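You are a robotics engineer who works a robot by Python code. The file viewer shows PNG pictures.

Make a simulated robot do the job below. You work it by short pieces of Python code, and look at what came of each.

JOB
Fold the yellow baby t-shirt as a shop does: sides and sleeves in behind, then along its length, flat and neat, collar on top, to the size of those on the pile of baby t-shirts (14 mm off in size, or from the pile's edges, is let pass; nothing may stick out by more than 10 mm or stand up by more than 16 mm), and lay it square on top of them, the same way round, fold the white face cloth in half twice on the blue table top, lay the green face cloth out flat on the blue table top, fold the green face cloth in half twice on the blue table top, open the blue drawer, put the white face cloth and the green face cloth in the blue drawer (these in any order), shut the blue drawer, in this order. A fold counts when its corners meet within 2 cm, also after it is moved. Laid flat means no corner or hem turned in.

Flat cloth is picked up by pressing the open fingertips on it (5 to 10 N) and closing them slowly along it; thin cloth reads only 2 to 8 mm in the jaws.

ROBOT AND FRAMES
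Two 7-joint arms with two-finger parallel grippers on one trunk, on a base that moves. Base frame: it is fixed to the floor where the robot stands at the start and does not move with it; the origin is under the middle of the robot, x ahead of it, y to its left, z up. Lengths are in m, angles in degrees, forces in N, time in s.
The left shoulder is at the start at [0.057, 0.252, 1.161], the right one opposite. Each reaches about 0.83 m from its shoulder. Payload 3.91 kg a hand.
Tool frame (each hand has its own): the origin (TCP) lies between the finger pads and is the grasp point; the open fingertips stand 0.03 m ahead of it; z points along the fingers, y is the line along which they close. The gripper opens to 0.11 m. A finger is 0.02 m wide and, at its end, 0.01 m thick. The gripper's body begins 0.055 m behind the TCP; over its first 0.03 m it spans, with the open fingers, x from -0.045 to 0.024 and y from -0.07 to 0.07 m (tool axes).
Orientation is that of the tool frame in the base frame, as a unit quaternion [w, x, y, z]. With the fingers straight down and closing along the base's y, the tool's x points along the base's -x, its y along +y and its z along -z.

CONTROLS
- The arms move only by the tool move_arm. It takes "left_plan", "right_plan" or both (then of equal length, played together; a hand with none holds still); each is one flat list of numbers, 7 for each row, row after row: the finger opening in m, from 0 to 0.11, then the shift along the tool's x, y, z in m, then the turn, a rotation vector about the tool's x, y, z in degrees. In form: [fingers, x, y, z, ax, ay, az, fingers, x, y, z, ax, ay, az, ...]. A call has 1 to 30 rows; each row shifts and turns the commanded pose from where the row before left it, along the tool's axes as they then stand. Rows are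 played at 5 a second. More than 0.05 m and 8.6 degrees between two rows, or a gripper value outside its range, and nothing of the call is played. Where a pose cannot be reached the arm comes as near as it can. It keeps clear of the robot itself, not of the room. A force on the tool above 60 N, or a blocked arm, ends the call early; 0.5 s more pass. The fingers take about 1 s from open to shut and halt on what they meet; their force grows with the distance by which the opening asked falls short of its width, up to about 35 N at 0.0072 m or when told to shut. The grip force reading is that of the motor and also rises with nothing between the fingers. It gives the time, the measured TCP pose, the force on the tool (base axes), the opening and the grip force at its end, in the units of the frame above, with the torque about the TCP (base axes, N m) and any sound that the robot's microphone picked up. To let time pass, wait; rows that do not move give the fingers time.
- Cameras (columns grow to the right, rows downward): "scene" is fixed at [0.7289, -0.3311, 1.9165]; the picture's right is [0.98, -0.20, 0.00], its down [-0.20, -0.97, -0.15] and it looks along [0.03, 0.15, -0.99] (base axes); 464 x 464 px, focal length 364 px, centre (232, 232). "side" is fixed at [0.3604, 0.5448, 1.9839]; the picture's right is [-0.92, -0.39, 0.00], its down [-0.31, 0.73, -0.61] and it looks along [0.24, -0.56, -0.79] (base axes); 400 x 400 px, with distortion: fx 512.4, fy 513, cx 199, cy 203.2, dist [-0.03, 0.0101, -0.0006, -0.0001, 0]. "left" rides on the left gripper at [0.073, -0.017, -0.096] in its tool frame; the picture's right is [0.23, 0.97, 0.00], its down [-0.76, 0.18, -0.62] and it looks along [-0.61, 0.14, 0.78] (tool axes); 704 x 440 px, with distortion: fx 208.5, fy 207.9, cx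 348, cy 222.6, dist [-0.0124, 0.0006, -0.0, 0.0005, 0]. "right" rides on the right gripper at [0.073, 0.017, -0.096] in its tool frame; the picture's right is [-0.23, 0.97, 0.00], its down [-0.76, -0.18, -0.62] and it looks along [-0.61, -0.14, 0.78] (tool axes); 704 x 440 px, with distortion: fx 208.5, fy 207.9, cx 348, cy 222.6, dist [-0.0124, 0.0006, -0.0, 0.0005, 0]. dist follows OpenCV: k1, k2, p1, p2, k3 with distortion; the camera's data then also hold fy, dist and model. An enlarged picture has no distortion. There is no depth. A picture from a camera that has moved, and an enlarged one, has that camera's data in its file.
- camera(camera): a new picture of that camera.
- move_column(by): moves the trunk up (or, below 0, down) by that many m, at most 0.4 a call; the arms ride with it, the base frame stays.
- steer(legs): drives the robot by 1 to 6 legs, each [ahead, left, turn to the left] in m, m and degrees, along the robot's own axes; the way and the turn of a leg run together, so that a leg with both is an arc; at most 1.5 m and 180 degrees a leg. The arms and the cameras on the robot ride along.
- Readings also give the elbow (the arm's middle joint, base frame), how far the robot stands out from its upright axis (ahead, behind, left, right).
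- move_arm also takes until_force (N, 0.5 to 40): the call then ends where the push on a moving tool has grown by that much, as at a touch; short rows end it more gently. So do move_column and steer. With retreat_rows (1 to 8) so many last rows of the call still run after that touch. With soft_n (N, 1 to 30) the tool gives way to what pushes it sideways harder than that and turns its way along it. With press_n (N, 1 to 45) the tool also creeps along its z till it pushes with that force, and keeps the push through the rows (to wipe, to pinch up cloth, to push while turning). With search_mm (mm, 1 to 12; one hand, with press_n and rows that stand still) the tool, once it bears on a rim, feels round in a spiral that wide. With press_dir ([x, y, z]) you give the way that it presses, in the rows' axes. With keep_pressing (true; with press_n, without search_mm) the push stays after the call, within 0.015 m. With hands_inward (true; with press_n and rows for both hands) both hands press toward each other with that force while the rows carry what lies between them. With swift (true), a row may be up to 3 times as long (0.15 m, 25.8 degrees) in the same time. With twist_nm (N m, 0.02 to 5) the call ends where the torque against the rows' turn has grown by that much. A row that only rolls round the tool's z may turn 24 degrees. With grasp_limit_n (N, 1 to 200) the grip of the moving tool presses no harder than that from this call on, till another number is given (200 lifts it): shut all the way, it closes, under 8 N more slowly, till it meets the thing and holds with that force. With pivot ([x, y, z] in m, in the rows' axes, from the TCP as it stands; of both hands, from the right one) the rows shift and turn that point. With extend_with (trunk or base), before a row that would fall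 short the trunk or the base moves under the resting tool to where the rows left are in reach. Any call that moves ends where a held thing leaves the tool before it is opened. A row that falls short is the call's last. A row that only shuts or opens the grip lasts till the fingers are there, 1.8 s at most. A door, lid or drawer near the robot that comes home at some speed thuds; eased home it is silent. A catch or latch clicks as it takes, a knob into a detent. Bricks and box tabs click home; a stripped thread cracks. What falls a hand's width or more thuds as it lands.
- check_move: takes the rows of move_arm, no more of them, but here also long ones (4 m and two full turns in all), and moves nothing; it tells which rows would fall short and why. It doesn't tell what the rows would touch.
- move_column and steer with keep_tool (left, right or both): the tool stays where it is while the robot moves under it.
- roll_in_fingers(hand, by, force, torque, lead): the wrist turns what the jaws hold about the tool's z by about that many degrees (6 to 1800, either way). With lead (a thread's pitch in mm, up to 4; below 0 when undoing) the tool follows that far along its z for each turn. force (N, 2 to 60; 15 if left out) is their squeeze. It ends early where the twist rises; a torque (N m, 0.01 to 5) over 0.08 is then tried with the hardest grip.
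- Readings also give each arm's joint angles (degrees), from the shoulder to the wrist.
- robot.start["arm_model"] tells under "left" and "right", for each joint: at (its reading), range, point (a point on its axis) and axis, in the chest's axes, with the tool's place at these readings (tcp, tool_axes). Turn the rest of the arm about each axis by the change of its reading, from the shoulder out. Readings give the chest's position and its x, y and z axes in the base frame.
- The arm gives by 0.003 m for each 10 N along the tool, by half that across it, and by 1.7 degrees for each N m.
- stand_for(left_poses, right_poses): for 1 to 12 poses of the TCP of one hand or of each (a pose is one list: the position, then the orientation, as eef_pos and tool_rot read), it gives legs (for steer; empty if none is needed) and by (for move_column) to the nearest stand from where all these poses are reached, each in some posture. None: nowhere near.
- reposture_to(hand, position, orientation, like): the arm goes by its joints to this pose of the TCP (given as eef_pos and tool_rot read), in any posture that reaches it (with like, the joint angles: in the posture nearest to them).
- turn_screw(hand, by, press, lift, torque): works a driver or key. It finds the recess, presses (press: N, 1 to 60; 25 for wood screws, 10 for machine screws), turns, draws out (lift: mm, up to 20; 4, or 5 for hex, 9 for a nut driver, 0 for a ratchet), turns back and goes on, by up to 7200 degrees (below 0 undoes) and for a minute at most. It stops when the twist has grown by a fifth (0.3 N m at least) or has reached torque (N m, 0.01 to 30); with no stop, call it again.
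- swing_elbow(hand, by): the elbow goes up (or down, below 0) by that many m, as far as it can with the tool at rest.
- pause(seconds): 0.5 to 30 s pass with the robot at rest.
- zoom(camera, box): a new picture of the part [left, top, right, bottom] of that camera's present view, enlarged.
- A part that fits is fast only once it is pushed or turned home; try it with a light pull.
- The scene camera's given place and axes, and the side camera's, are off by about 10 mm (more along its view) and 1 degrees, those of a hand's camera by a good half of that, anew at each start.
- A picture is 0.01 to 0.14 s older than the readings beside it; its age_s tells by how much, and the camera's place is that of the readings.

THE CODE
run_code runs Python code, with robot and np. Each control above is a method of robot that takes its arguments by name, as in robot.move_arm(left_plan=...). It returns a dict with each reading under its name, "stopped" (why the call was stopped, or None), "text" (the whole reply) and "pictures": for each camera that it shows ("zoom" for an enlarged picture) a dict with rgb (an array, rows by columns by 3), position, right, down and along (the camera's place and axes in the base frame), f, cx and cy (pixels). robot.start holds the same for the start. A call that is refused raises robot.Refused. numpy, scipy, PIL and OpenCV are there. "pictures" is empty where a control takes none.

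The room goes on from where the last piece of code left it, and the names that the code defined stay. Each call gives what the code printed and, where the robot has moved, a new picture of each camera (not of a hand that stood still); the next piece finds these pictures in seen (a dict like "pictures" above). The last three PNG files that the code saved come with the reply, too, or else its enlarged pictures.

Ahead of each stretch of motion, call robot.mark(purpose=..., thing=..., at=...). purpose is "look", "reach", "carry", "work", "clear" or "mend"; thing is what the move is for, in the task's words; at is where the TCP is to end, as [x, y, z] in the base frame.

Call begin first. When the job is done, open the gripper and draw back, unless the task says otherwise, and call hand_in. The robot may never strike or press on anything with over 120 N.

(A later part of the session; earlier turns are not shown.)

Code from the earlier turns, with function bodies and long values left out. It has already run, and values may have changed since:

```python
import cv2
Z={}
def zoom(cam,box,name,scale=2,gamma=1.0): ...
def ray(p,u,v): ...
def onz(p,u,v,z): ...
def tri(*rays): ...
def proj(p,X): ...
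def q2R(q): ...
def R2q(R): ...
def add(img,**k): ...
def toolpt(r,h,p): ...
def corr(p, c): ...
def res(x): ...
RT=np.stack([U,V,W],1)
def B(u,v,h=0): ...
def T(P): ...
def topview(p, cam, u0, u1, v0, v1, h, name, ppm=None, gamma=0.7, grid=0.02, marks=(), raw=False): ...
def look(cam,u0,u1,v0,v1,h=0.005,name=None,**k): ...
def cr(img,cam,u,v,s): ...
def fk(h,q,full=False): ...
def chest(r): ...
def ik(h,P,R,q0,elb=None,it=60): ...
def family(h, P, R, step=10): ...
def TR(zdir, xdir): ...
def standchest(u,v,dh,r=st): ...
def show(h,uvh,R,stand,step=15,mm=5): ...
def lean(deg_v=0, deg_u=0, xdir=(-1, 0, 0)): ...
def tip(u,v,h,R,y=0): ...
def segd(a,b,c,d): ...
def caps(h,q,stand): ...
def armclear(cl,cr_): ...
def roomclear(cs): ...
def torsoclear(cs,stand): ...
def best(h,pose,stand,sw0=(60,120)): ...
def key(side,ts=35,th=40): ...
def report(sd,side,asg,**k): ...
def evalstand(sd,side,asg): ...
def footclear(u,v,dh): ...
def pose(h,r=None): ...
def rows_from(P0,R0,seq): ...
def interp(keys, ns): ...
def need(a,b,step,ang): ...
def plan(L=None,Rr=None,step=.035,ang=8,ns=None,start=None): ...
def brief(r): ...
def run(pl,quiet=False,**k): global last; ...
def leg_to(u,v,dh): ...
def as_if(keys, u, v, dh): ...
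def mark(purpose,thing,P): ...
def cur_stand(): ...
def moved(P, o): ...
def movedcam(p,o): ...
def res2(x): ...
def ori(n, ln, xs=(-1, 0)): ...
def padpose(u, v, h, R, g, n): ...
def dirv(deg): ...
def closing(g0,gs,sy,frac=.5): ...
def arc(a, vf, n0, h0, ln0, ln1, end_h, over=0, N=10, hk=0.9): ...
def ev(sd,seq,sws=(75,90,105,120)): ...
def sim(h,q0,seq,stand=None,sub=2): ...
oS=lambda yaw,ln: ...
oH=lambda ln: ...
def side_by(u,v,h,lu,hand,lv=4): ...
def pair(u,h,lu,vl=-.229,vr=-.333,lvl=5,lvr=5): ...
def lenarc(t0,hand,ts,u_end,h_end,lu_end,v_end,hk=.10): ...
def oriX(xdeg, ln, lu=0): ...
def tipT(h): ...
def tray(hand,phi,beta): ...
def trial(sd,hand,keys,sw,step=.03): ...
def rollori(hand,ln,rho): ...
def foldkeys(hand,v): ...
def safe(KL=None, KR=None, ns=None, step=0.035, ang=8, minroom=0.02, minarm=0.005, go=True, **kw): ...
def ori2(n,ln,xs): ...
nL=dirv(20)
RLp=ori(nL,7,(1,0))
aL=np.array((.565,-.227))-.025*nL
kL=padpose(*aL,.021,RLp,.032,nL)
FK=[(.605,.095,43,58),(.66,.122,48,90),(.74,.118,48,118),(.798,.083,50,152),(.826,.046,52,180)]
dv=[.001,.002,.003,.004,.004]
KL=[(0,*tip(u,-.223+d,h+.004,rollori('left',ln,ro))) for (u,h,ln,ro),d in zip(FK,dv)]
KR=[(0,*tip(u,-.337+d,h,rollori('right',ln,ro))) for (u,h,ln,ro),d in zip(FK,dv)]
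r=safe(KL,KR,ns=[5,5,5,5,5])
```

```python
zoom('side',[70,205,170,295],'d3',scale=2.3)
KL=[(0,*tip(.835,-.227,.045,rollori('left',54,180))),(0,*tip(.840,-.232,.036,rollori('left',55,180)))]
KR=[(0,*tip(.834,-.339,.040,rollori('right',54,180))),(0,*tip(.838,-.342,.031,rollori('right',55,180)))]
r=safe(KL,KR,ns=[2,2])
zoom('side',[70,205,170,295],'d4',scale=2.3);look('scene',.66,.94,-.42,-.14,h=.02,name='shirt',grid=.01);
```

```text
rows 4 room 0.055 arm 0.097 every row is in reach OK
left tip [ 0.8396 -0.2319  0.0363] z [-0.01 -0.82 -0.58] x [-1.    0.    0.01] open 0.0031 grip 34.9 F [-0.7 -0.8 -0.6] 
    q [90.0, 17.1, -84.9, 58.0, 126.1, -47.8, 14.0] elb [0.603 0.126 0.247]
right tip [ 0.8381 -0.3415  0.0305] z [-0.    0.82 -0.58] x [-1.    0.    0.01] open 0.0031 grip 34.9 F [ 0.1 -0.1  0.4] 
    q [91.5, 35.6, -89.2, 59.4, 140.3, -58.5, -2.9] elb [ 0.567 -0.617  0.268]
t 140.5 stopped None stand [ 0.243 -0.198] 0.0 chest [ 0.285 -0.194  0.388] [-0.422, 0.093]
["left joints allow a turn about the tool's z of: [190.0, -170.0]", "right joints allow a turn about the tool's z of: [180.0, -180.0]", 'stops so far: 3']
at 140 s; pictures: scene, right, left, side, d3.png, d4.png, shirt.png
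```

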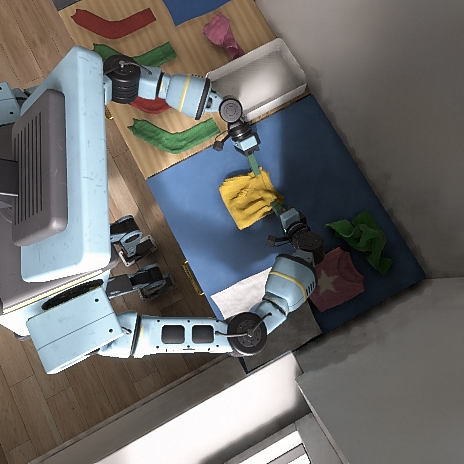

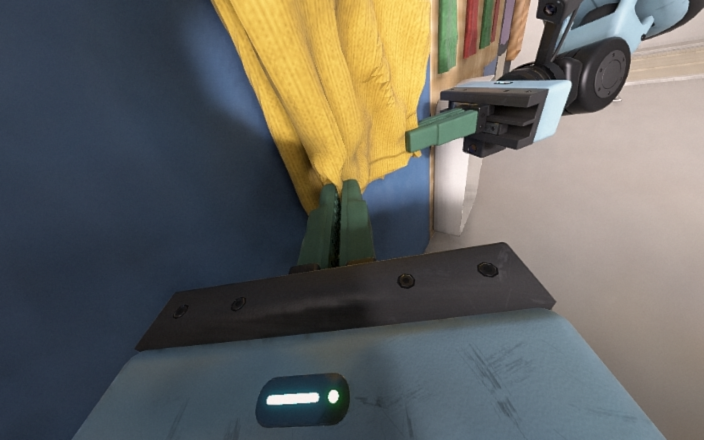

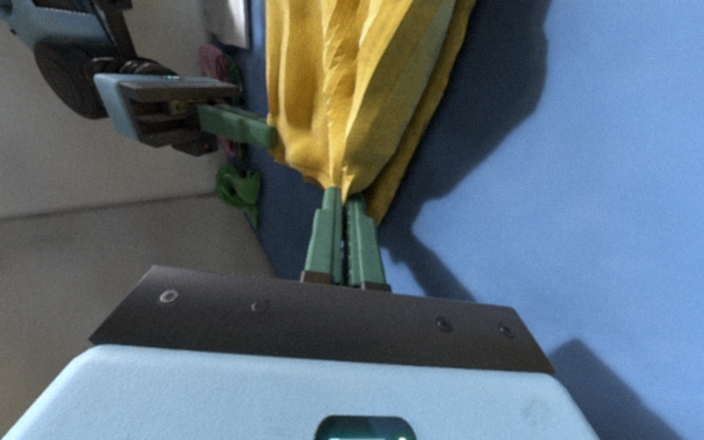

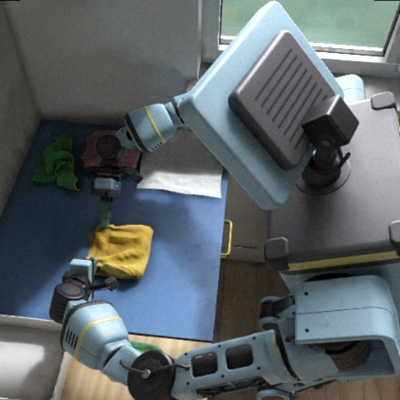

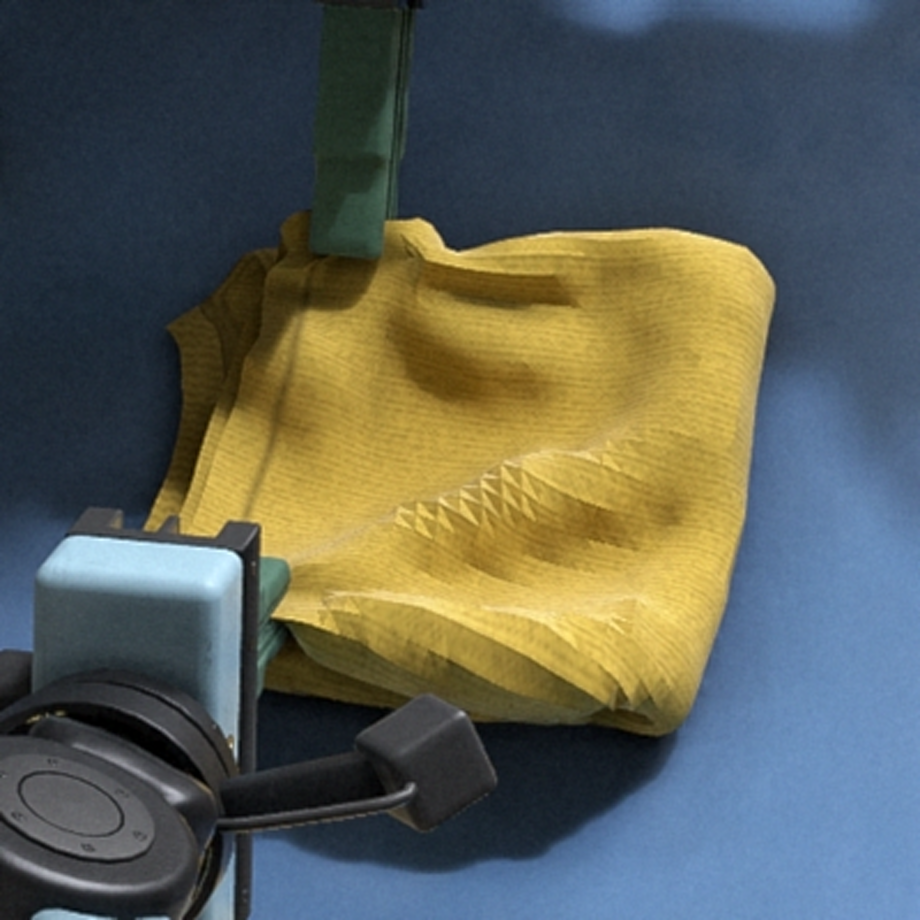

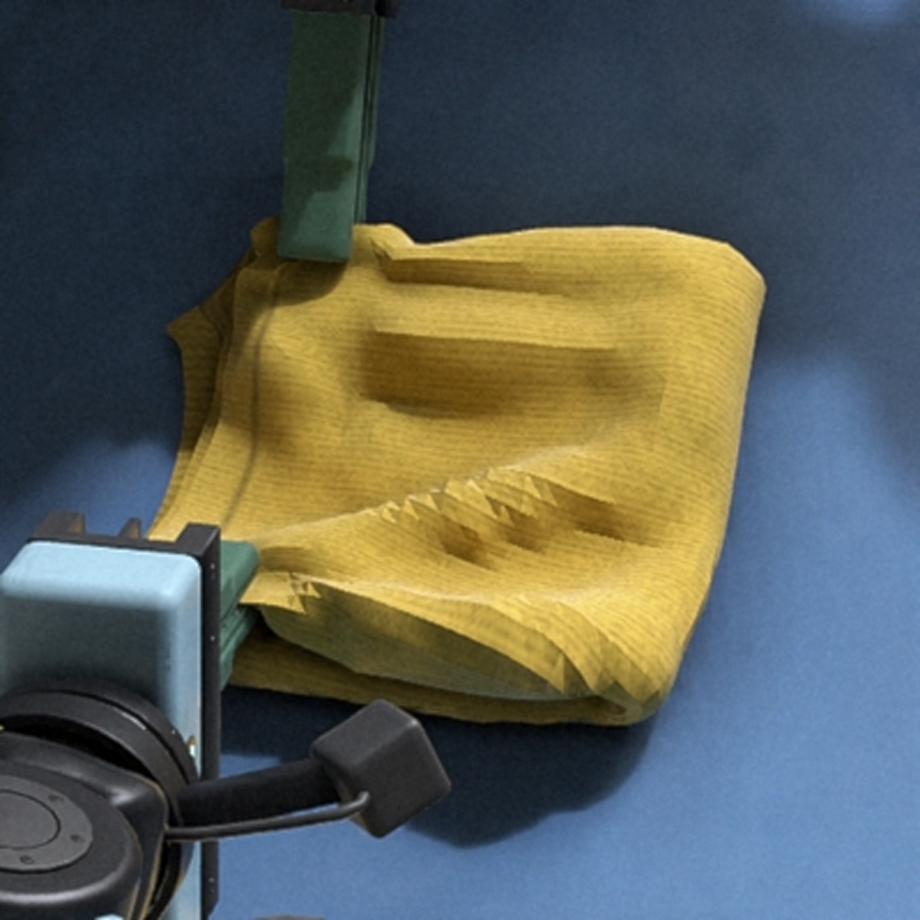

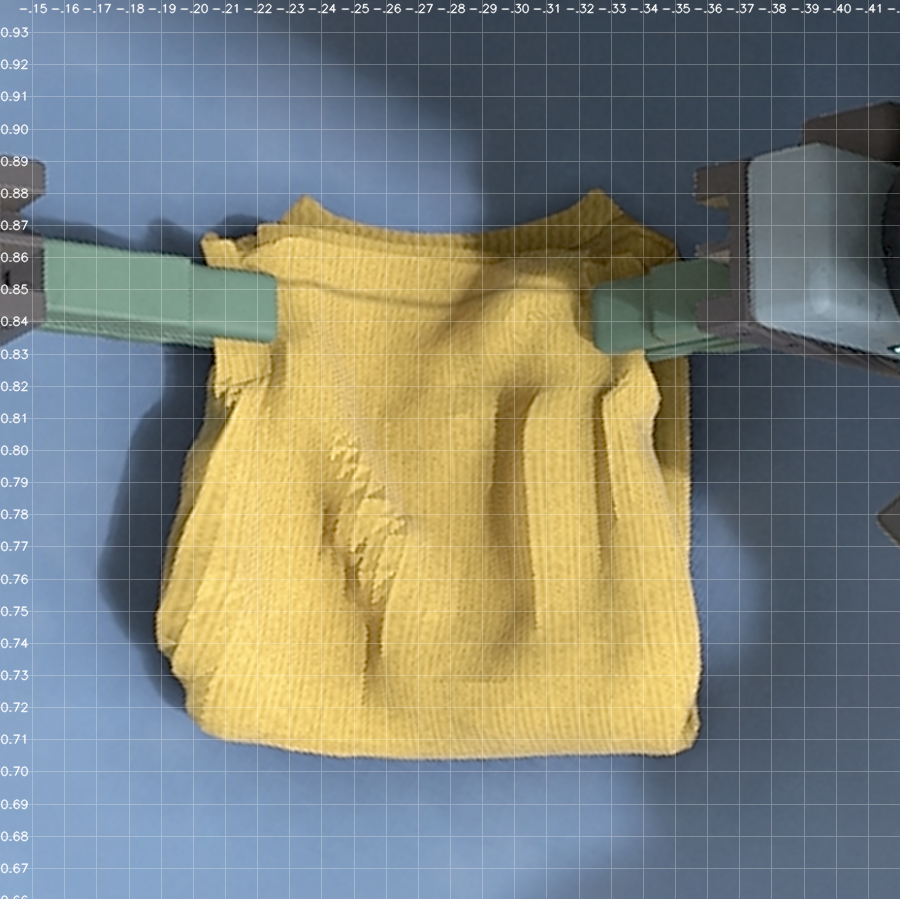

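```python
def heightmap(u0,u1,v0,v1,hs=np.arange(0,.062,.002),win=21,ppm=1500,name='hm'):
    zs={}
    for cam in('scene','side'):
        look(cam,u0-.01,u1+.01,v0-.02,v1+.02,h=.025,name='tmp_'+cam);zs[cam]=Z['tmp_'+cam]
    sc=[]
    for h in hs:
        I=[]
        for cam in zs:
            im,uu,vv=topview(zs[cam],cam,u0,u1,v0,v1,h,'x',ppm=ppm,raw=True)
            g=np.log(im.astype(np.float32)[...,:2].mean(2)+10);g=cv2.GaussianBlur(g,(0,0),1.2);I.append(g)
        a,b=I;bl=lambda x:cv2.GaussianBlur(x,(0,0),win/2.5)
        ma,mb=bl(a),bl(b);sc.append((bl(a*b)-ma*mb)/np.sqrt((bl(a*a)-ma*ma+2e-5)*(bl(b*b)-mb*mb+2e-5)))
    sc=np.array(sc);H=hs[sc.argmax(0)];q=sc.max(0)
    st_=int(.015*ppm)
    print('   v:',' '.join('%4d'%(v*1000) for v in vv[st_//2::st_]))
    for i in range(st_//2,len(uu),st_): print('%.3f'%uu[i],' '.join(('%4d'%(H[i,j]*1000) if q[i,j]>.6 else '   .') for j in range(st_//2,len(vv),st_)))
    return H,q
H,q=heightmap(.69,.89,-.37,-.18)
H,q=heightmap(.78,.98,-.71,-.53)
zoom('left',[200,0,560,240],'l3',scale=1.4);zoom('right',[160,0,520,240],'r3',scale=1.4)
```

```text
v: -187 -202 -217 -231 -246 -261 -275 -290 -305 -319 -334 -349 -363
0.882    .    .    .    .   60   12    4    2    4    6    6    .    .
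0.868    .    .    .    .   34   16    6    6    8    .    .    4    0
0.853    .    .    .    .   44   24   12   14   30   28    6    .    .
0.838    6   10    .   10    .   20   16   26   32   30    .   56   36
0.824    2   10   40   36   32   18   18   22   32   34   38   38   24
0.809    .   12   42    .   32   20   20   20   38   36   10   32   18
0.794    .   30   48    .   34    .   20   20   40   36    8   34   22
0.780    .   54   50   30   28   34   26   22   40   36    4   26   26
0.765   24   52   50   30   26   34   30   24   38   36   34   30   30
0.750   28   48   38   32   24   34   32   28   36   36   36   30   30
0.736   28   42   44   40   24   26   32   32   34   36   36   28   28
0.721   20   20   42   30   24   24   32   36   36   36    2   28   26
0.706   20   28   26   24   24   20   24   30   30   26   20   18   20
0.692    0    2   26   24   24   20   28   28   14    2    0   16   16
   v: -537 -552 -567 -581 -596 -611 -625 -640 -655 -669 -684 -699
0.972   32   40   36   34   32   28   24   30   32   30    .    .
0.958    6   20   36   34   32   30   24   36   34   30   28    .
0.943    8   44   36   36   36   32   46   34   36   36   32   34
0.928    8   34   36   34    .    .    .    .    .    .   36   34
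0.914   32   34    .    .    .    .    .    .    .    .   40   34
0.899    .   36    .    .    .    .    .    .    .    .   42   34
0.884    .    .   26    .    .    .    .    .    .    .    .   36
0.870    .    .   24    .    .    .    .    .    .    .    .    .
0.855    .    .   60    .    .    .    .    .    .    .    .    .
0.840    .    .    .   20    .    .    .    .    .    .    .    .
0.826    .    .    .    .   52    .    .    .    .    .    .    .
0.811    .    .   18    .    .    .    .    .    .    .    .    .
0.796   16    6    .    .    .    .    .    .   16    .    .    .
0.782    0    .    .    .    .    .    .    .    .    .   34   14
at 140 s; pictures: tmp_side.png, l3.png, r3.png
```

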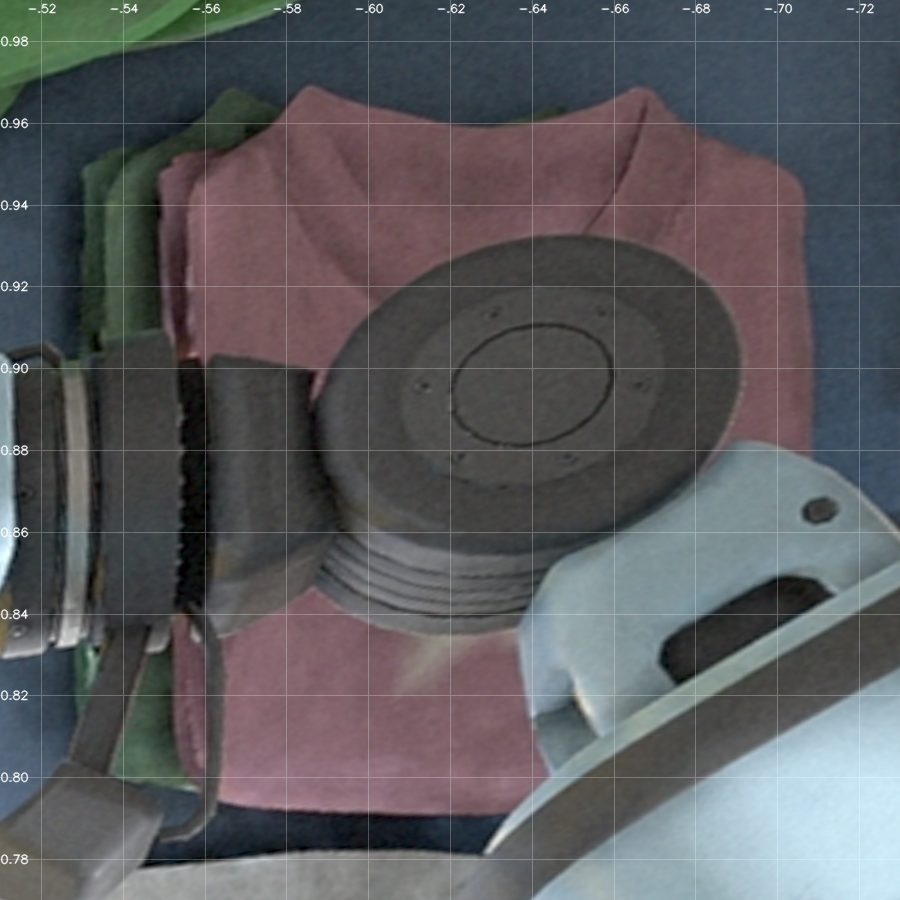

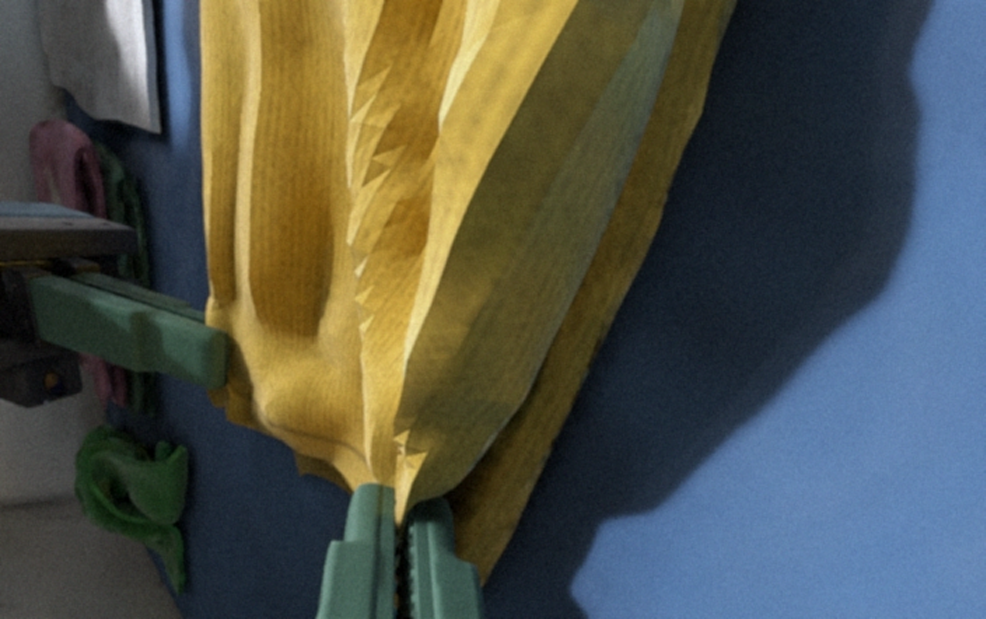

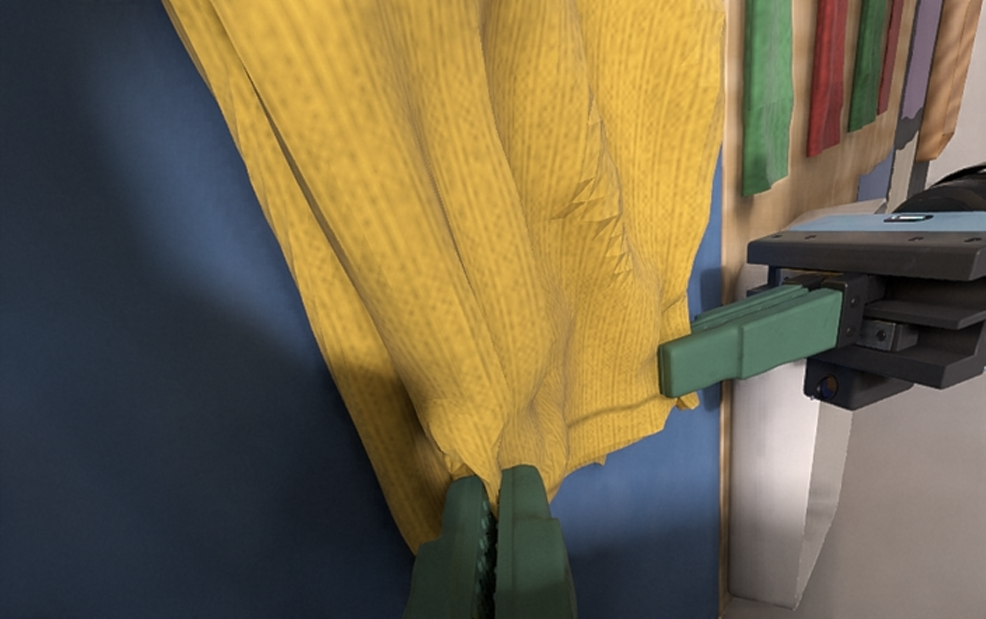

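```python
FK=[(.80,.088,52,155),(.74,.128,48,120),(.665,.130,48,90),(.605,.095,43,58),(.570,.048,34,25),(.555,.012,28,0)]
KL=[(0,*tip(u,v,h+.004,rollori('left',ln,ro))) for (u,h,ln,ro),v in zip(FK,[-.226,-.222,-.221,-.219,-.217,-.215])]
KR=[(0,*tip(u,v,h,rollori('right',ln,ro))) for (u,h,ln,ro),v in zip(FK,[-.339,-.337,-.337,-.337,-.337,-.337])]
mark('mend','yellow baby t-shirt, reopen the fold',KL[-1][1])
r=safe(KL,KR,ns=[4,5,5,5,5,4])
zoom('left',[250,60,600,290],'l3',scale=1.4);zoom('right',[120,60,450,290],'r3',scale=1.4);look('scene',.50,.92,-.52,-.04,name='shirt');
```

```text
rows 28 room 0.036 arm 0.081 every row is in reach OK
left tip [ 0.5555 -0.2146  0.0151] z [ 0.   -0.47 -0.88] x [ 1.   -0.    0.01] open 0.0031 grip 35.2 F [-0.  -0.7 -0.3] 
    q [107.4, 24.1, -117.6, 125.6, 53.6, -43.8, -65.8] elb [0.616 0.168 0.326]
right tip [ 0.5554 -0.3382  0.0116] z [ 0.    0.47 -0.88] x [ 1. -0.  0.] open 0.0031 grip 35.4 F [0.1 0.2 0.2] 
    q [87.6, 61.1, -98.6, 134.1, 64.9, -49.8, -105.7] elb [ 0.467 -0.725  0.291]
t 146.6 stopped None stand [ 0.243 -0.198] 0.0 chest [ 0.285 -0.194  0.387] [-0.422, 0.093]
["left joints allow a turn about the tool's z of: [170.0, -310.0]", "right joints allow a turn about the tool's z of: [290.0, -70.0]", 'stops so far: 3']
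at 147 s; pictures: scene, right, left, side, l3.png, r3.png, shirt.png
```

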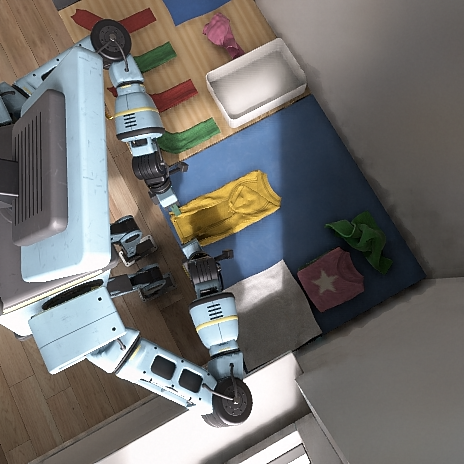

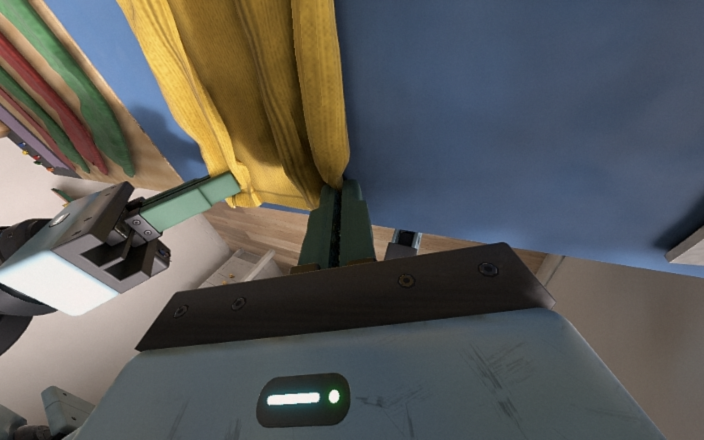

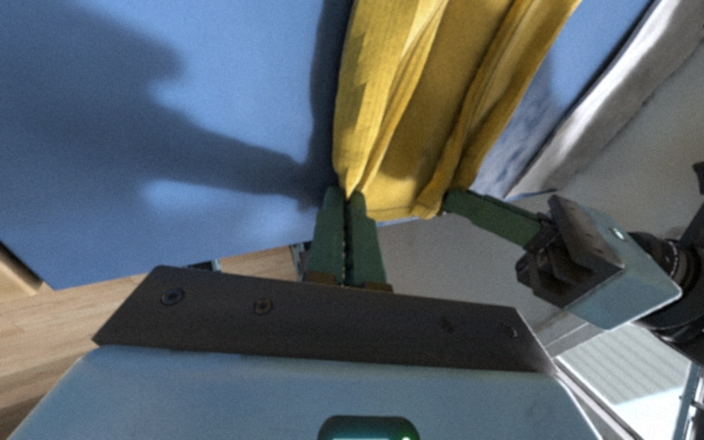

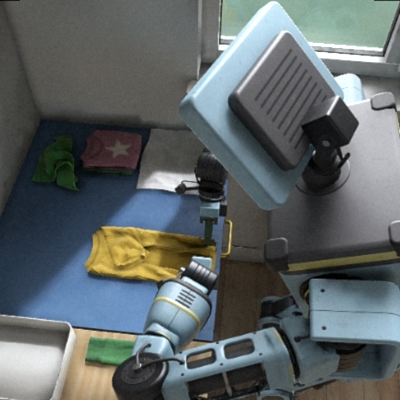

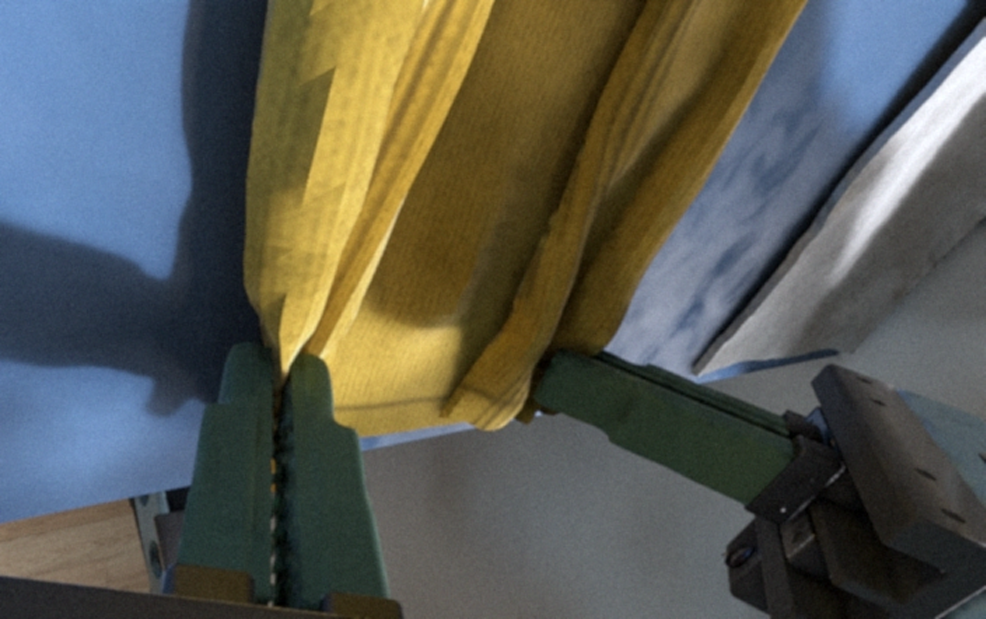

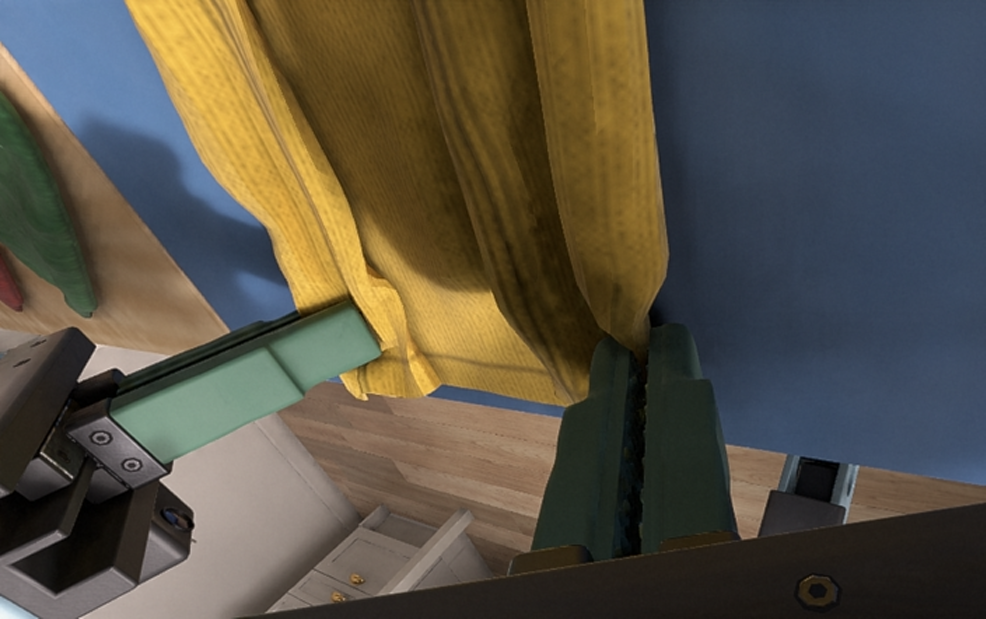

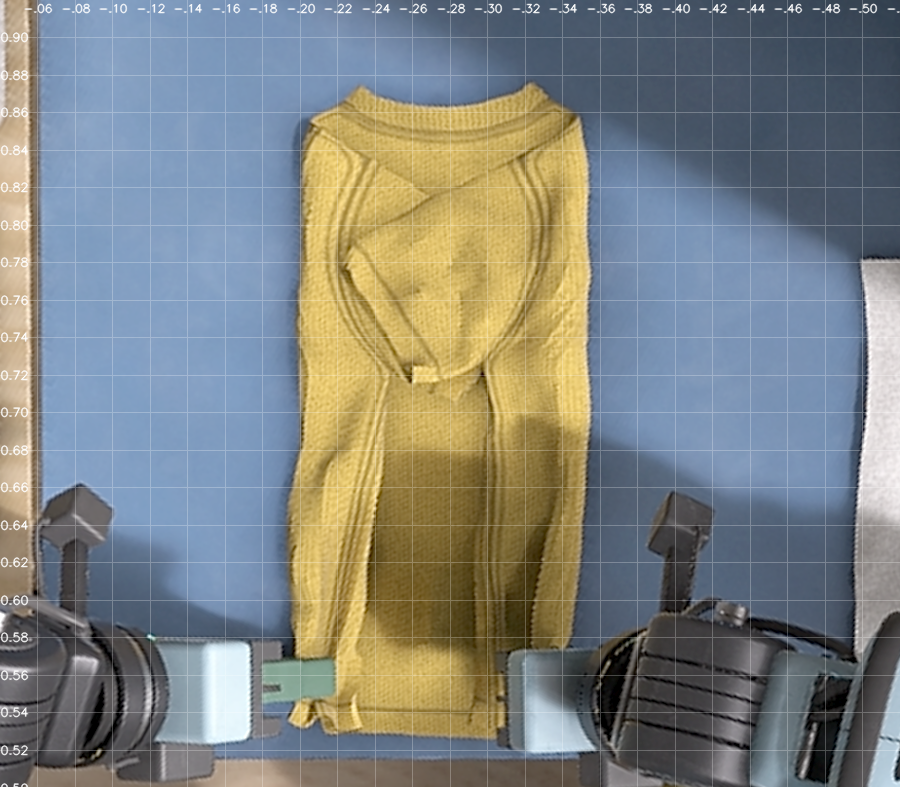

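```python
KL=[(0,*tip(.5555,-.214,.012,rollori('left',24,0))),(.02,*tip(.5555,-.216,.016,rollori('left',20,0))),(.025,*tip(.558,-.216,.048,rollori('left',8,0)))]
KR=[(0,*tip(.5555,-.338,.008,rollori('right',28,0)))]*3
r=safe(KL,KR,ns=[1,3,3])
zoom('left',[250,40,550,260],'l3',scale=1.4);zoom('right',[140,60,380,250],'r3',scale=1.4);look('scene',.51,.73,-.38,-.16,name='shirt',grid=.01,h=.01);
```

```text
rows 7 room 0.032 arm 0.044 every row is in reach OK
left tip [ 0.5576 -0.2159  0.0481] z [ 0.   -0.14 -0.99] x [1. 0. 0.] open 0.026 grip 0.0 F [ 0.   0.  -0.2] 
    q [117.4, 10.2, -114.1, 120.9, 76.4, -61.3, -66.0] elb [0.637 0.089 0.384]
right tip [ 0.5559 -0.3376  0.0078] z [-0.    0.47 -0.88] x [1. 0. 0.] open 0.0031 grip 34.9 F [ 0.  -0.2  0.6] 
    q [87.3, 60.8, -98.8, 133.5, 64.9, -49.5, -106.4] elb [ 0.467 -0.723  0.289]
t 149.0 stopped None stand [ 0.243 -0.198] 0.0 chest [ 0.285 -0.194  0.387] [-0.422, 0.093]
["left joints allow a turn about the tool's z of: [110.0, -260.0]", "right joints allow a turn about the tool's z of: [290.0, -70.0]", 'stops so far: 3']
at 149 s; pictures: scene, right, left, side, l3.png, r3.png, shirt.png
```

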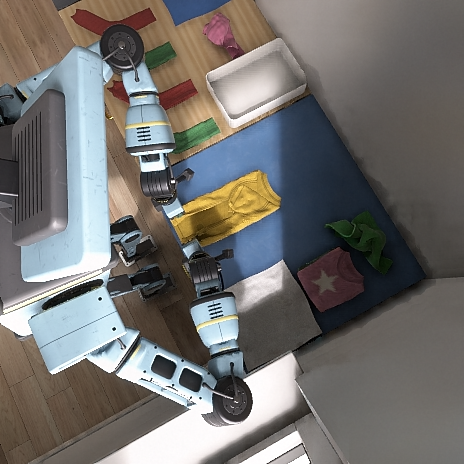

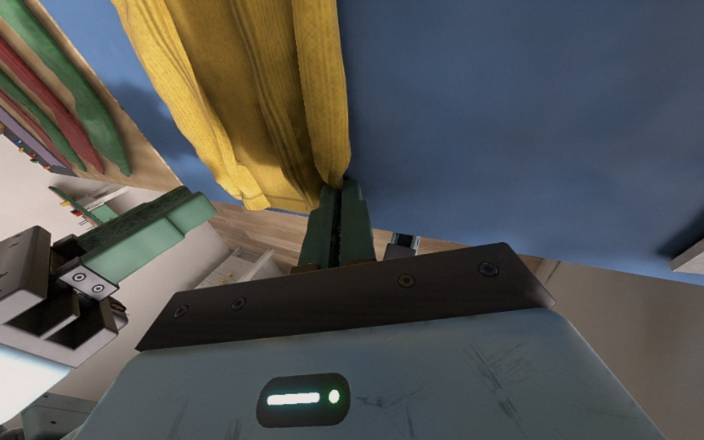

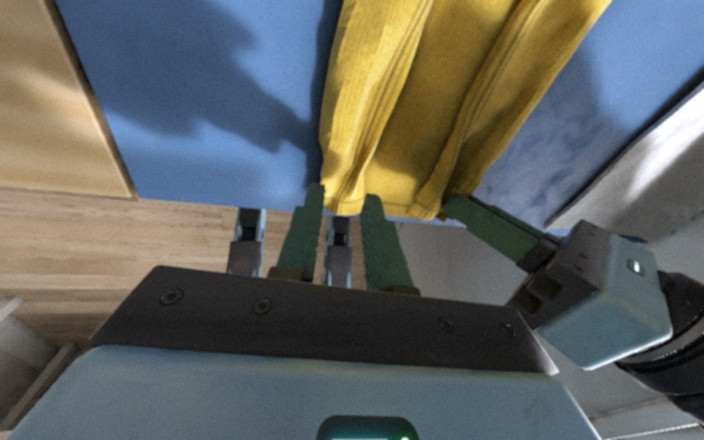

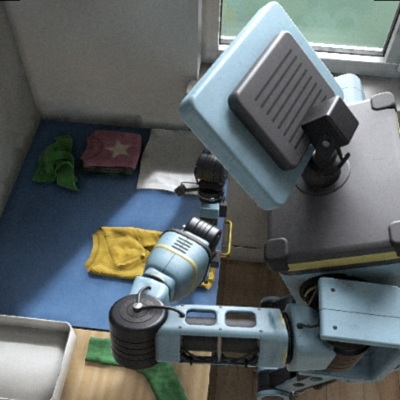

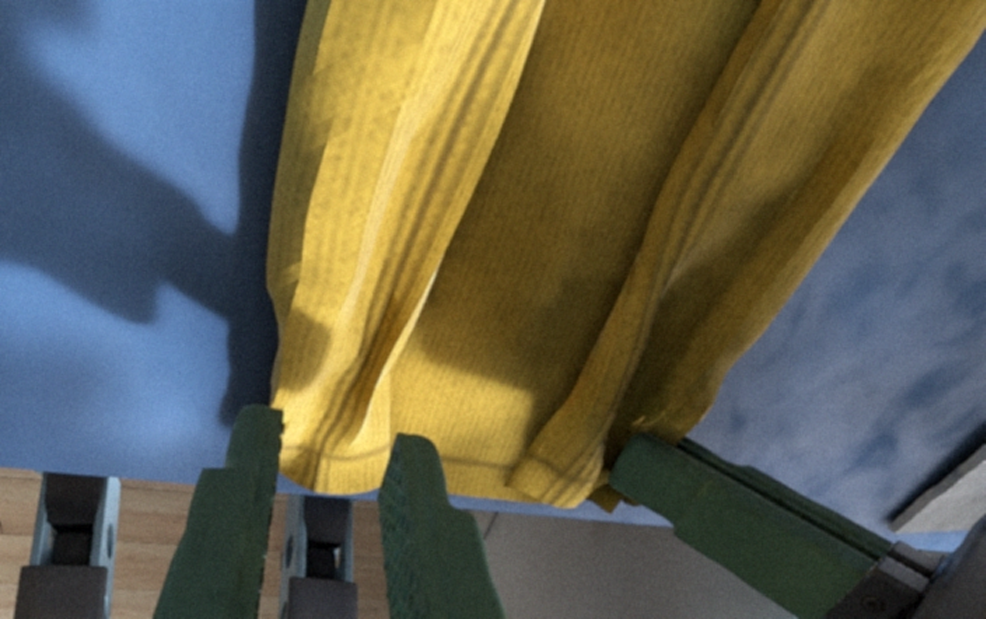

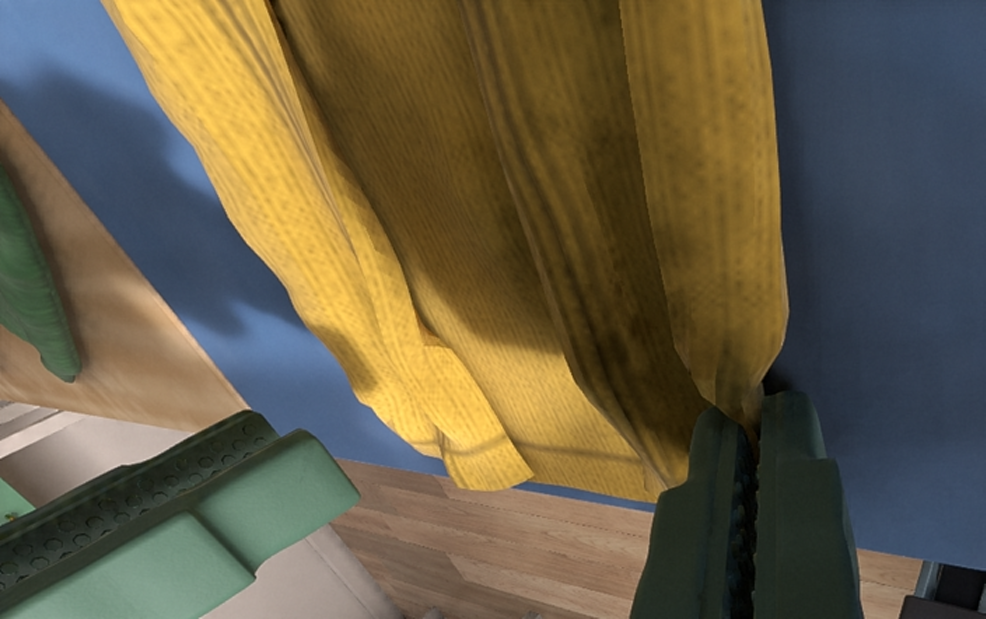

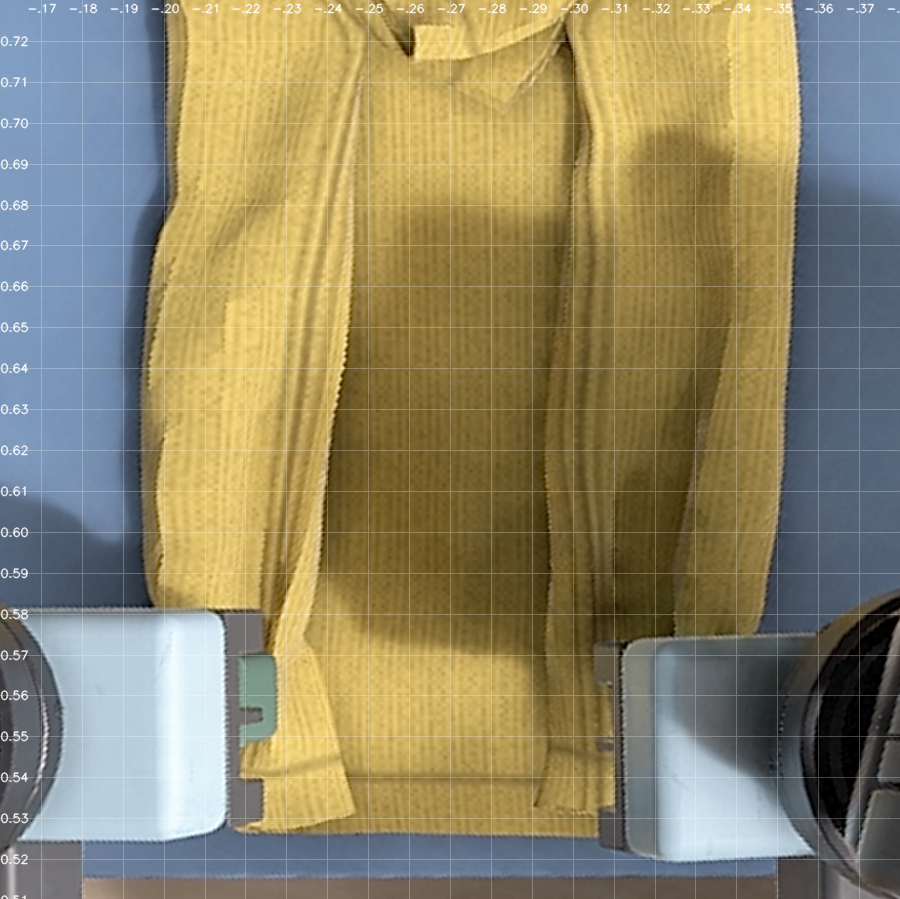

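```python
Rv=rollori('left',0,0)
r=safe([(.026,*tip(.550,-.227,.022,Rv))],None,ns=[3])
if r:
    mark('mend','yellow baby t-shirt, left flap',B(.53,-.25,.045))
    r=run({'left_plan':[.026,0,0,.003,0,0,0]*3+[.026,0,0,0,0,0,0]*5},press_n=4)
    zoom('left',[250,110,450,260],'l4',scale=1.4)
    r=run({'left_plan':closing(.026,[.021,.016,.011,.007,0],0)},press_n=4)
    zoom('left',[250,110,450,260],'l3',scale=1.4);zoom('right',[140,60,380,250],'r3',scale=1.4)
```

```text
rows 3 room 0.097 arm 0.010 every row is in reach OK
left tip [ 0.5505 -0.2268  0.0214] z [-0.01 -0.   -1.  ] x [ 1.    0.   -0.01] open 0.026 grip 0.0 F [-0.2  0.4  0. ] 
    q [115.5, 1.8, -116.3, 113.6, 80.2, -65.2, -66.1] elb [0.638 0.039 0.373]
right tip [ 0.5558 -0.3377  0.0077] z [-0.    0.47 -0.88] x [1. 0. 0.] open 0.0031 grip 34.6 F [ 0.4 -0.1  0.5] 
    q [87.2, 60.7, -98.9, 133.3, 64.8, -49.4, -106.4] elb [ 0.467 -0.723  0.29 ]
t 149.9 stopped None stand [ 0.243 -0.198] 0.0 chest [ 0.285 -0.195  0.388] [-0.422, 0.093]
["left joints allow a turn about the tool's z of: [100.0, -260.0]", 'stops so far: 3']
left tip [ 0.5499 -0.2273  0.0066] z [-0.  0. -1.] x [ 1.  0. -0.] open 0.0252 grip 0.1 F [0.1 0.1 3.1] 
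    q [113.8, 1.0, -117.7, 112.3, 78.4, -64.8, -65.7] elb [0.637 0.035 0.363]
right tip [ 0.5558 -0.3376  0.0077] z [-0.    0.47 -0.88] x [1. 0. 0.] open 0.0031 grip 35.4 F [ 0.3 -0.3  0.5] 
    q [87.2, 60.8, -98.9, 133.3, 64.8, -49.4, -106.4] elb [ 0.467 -0.723  0.29 ]
t 151.7 stopped None stand [ 0.243 -0.198] 0.0 chest [ 0.285 -0.194  0.388] [-0.422, 0.093]
["left joints allow a turn about the tool's z of: [100.0, -260.0]", 'stops so far: 3']
left tip [ 0.5503 -0.2264  0.0069] z [-0.  0. -1.] x [ 1.  0. -0.] open 0.0031 grip 33.0 F [0.2 0.6 4.5] 
    q [113.8, 1.2, -117.6, 112.4, 78.4, -64.8, -65.8] elb [0.637 0.036 0.363]
right tip [ 0.5558 -0.3376  0.0078] z [-0.    0.47 -0.88] x [1. 0. 0.] open 0.0031 grip 34.5 F [ 0.2 -0.3  0.4] 
    q [87.2, 60.8, -98.9, 133.3, 64.8, -49.4, -106.4] elb [ 0.467 -0.723  0.29 ]
t 153.5 stopped None stand [ 0.243 -0.198] 0.0 chest [ 0.285 -0.194  0.388] [-0.422, 0.093]
["left joints allow a turn about the tool's z of: [100.0, -260.0]", 'stops so far: 3']
at 154 s; pictures: scene, left, side, l4.png, l3.png, r3.png
```

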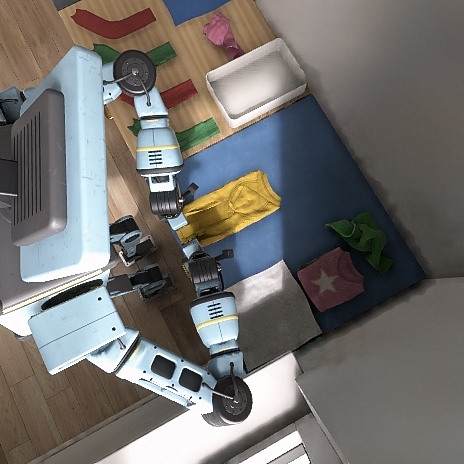

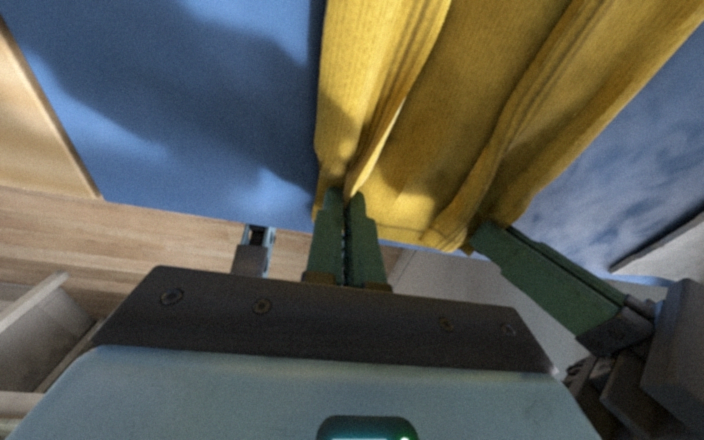

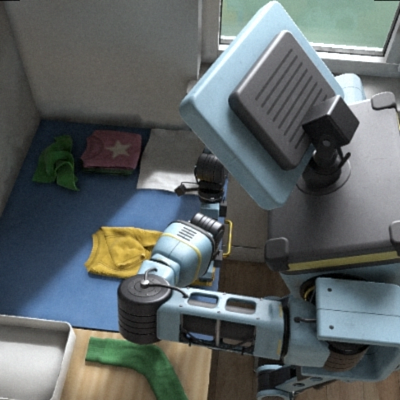

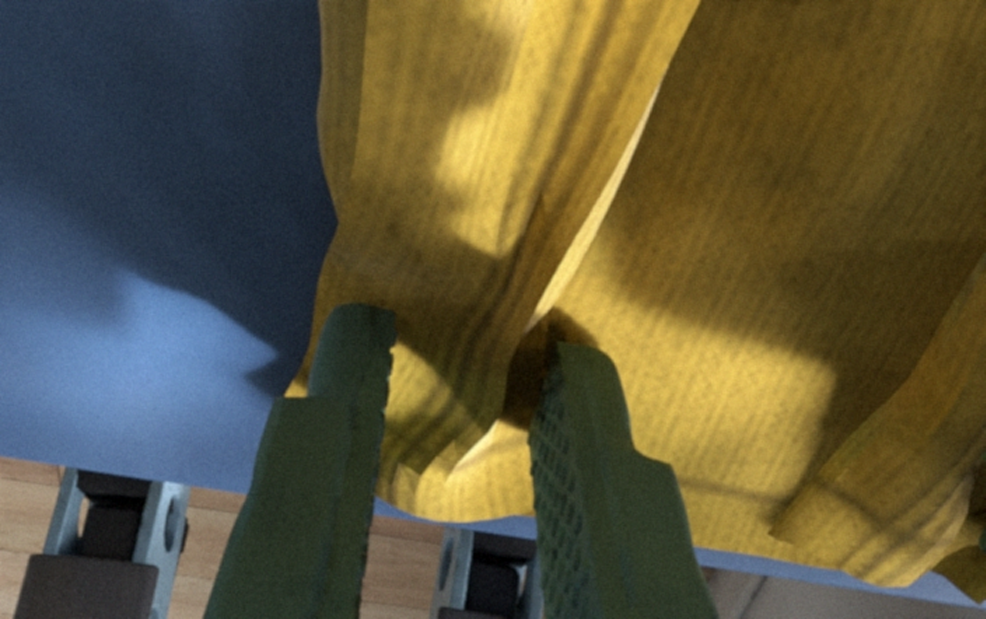

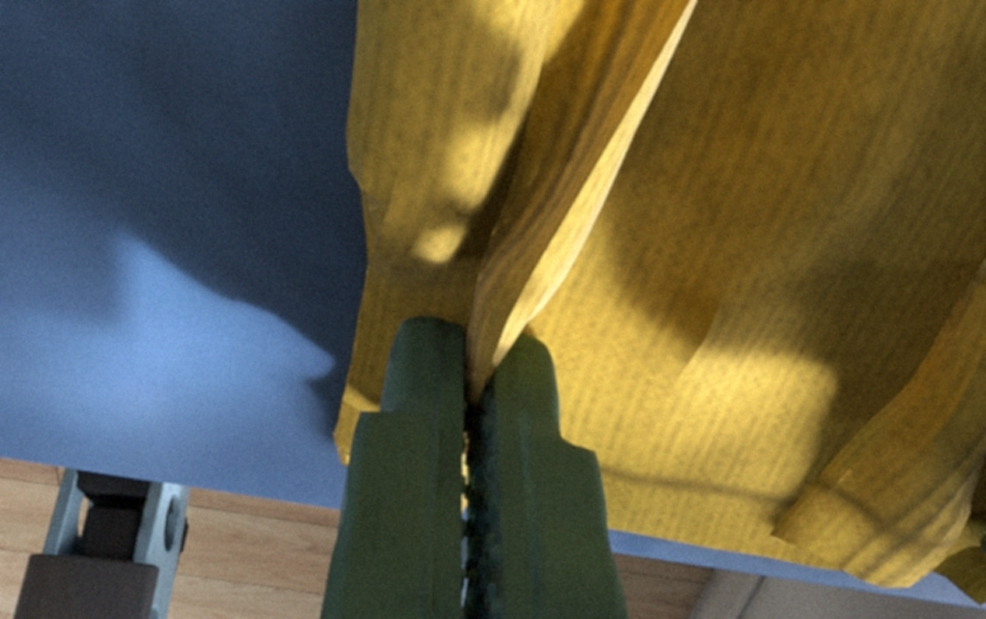

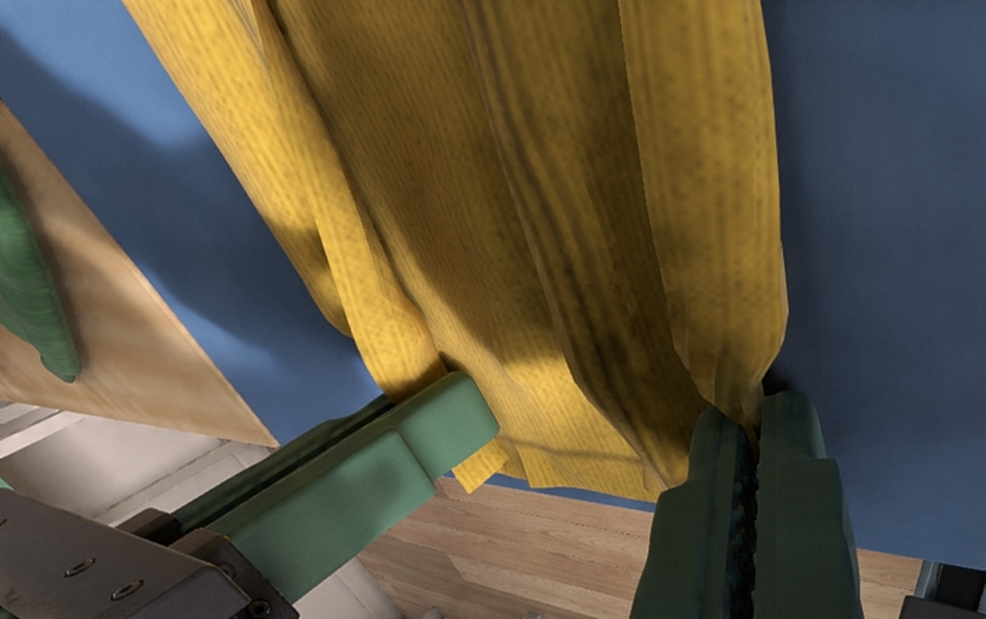

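```python
last=robot.swing_elbow(hand='right',by=0.05)
KL=[(0,*tip(.544,-.232,.012,rollori('left',3,0))),(0,*tip(.528,-.240,.012,rollori('left',3,0)))]
KR=[(0,*tip(.549,-.338,.008,rollori('right',30,0))),(0,*tip(.534,-.338,.008,rollori('right',32,0)))]
r=safe(KL,KR,ns=[2,4],minarm=-.01)
if r:
    KL=[(.014,*tip(.528,-.241,.014,rollori('left',3,0))),(.014,*tip(.528,-.259,.017,rollori('left',6,0))),(.02,*tip(.530,-.250,.05,rollori('left',8,0)))]
    KR=[(.02,*tip(.534,-.340,.013,rollori('right',32,0))),(.02,*tip(.534,-.362,.017,rollori('right',28,0))),(.025,*tip(.536,-.366,.048,rollori('right',16,0)))]
    r=safe(KL,KR,ns=[3,3,3],minarm=-.012)
zoom('left',[220,40,560,260],'l3',scale=1.4);zoom('right',[140,40,460,260],'r3',scale=1.4);look('scene',.47,.89,-.52,-.04,name='shirt');
```

```text
rows 6 room 0.064 arm 0.012 every row is in reach OK
left tip [ 0.5275 -0.2406  0.0108] z [-0.   -0.05 -1.  ] x [ 1.   -0.01  0.  ] open 0.0031 grip 32.7 F [0.  0.1 0.3] 
    q [113.1, 0.2, -116.6, 115.7, 74.7, -64.1, -60.8] elb [0.637 0.03  0.357]
right tip [ 0.5333 -0.3377  0.0082] z [-0.    0.53 -0.85] x [ 1.   -0.   -0.01] open 0.0031 grip 35.3 F [0.3 0.1 0.2] 
    q [103.5, 61.3, -121.2, 136.0, 61.1, -35.5, -100.6] elb [ 0.477 -0.727  0.329]
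t 156.4 stopped None stand [ 0.243 -0.198] 0.0 chest [ 0.286 -0.194  0.387] [-0.422, 0.093]
["left joints allow a turn about the tool's z of: [110.0, -260.0]", "right joints allow a turn about the tool's z of: [280.0, -90.0]", 'stops so far: 3']
rows 9 room 0.064 arm 0.006 every row is in reach OK
left tip [ 0.5307 -0.2499  0.0502] z [-0.   -0.14 -0.99] x [ 1.  0. -0.] open 0.0202 grip 0.1 F [-0.2 -0.1 -0.4] 
    q [115.8, 3.6, -111.9, 119.7, 75.8, -63.5, -60.4] elb [0.639 0.049 0.375]
right tip [ 0.5363 -0.3669  0.0475] z [ 0.01  0.27 -0.96] x [ 1.   -0.    0.01] open 0.026 grip 0.0 F [ 0.1  0.1 -0.3] 
    q [113.0, 58.3, -118.3, 142.8, 65.4, -57.6, -91.7] elb [ 0.499 -0.717  0.36 ]
t 158.8 stopped None stand [ 0.243 -0.198] 0.0 chest [ 0.286 -0.194  0.387] [-0.422, 0.093]
["left joints allow a turn about the tool's z of: [110.0, -260.0]", "right joints allow a turn about the tool's z of: [270.0, -90.0]", 'stops so far: 3']
at 159 s; pictures: scene, right, left, side, l3.png, r3.png, shirt.png
```

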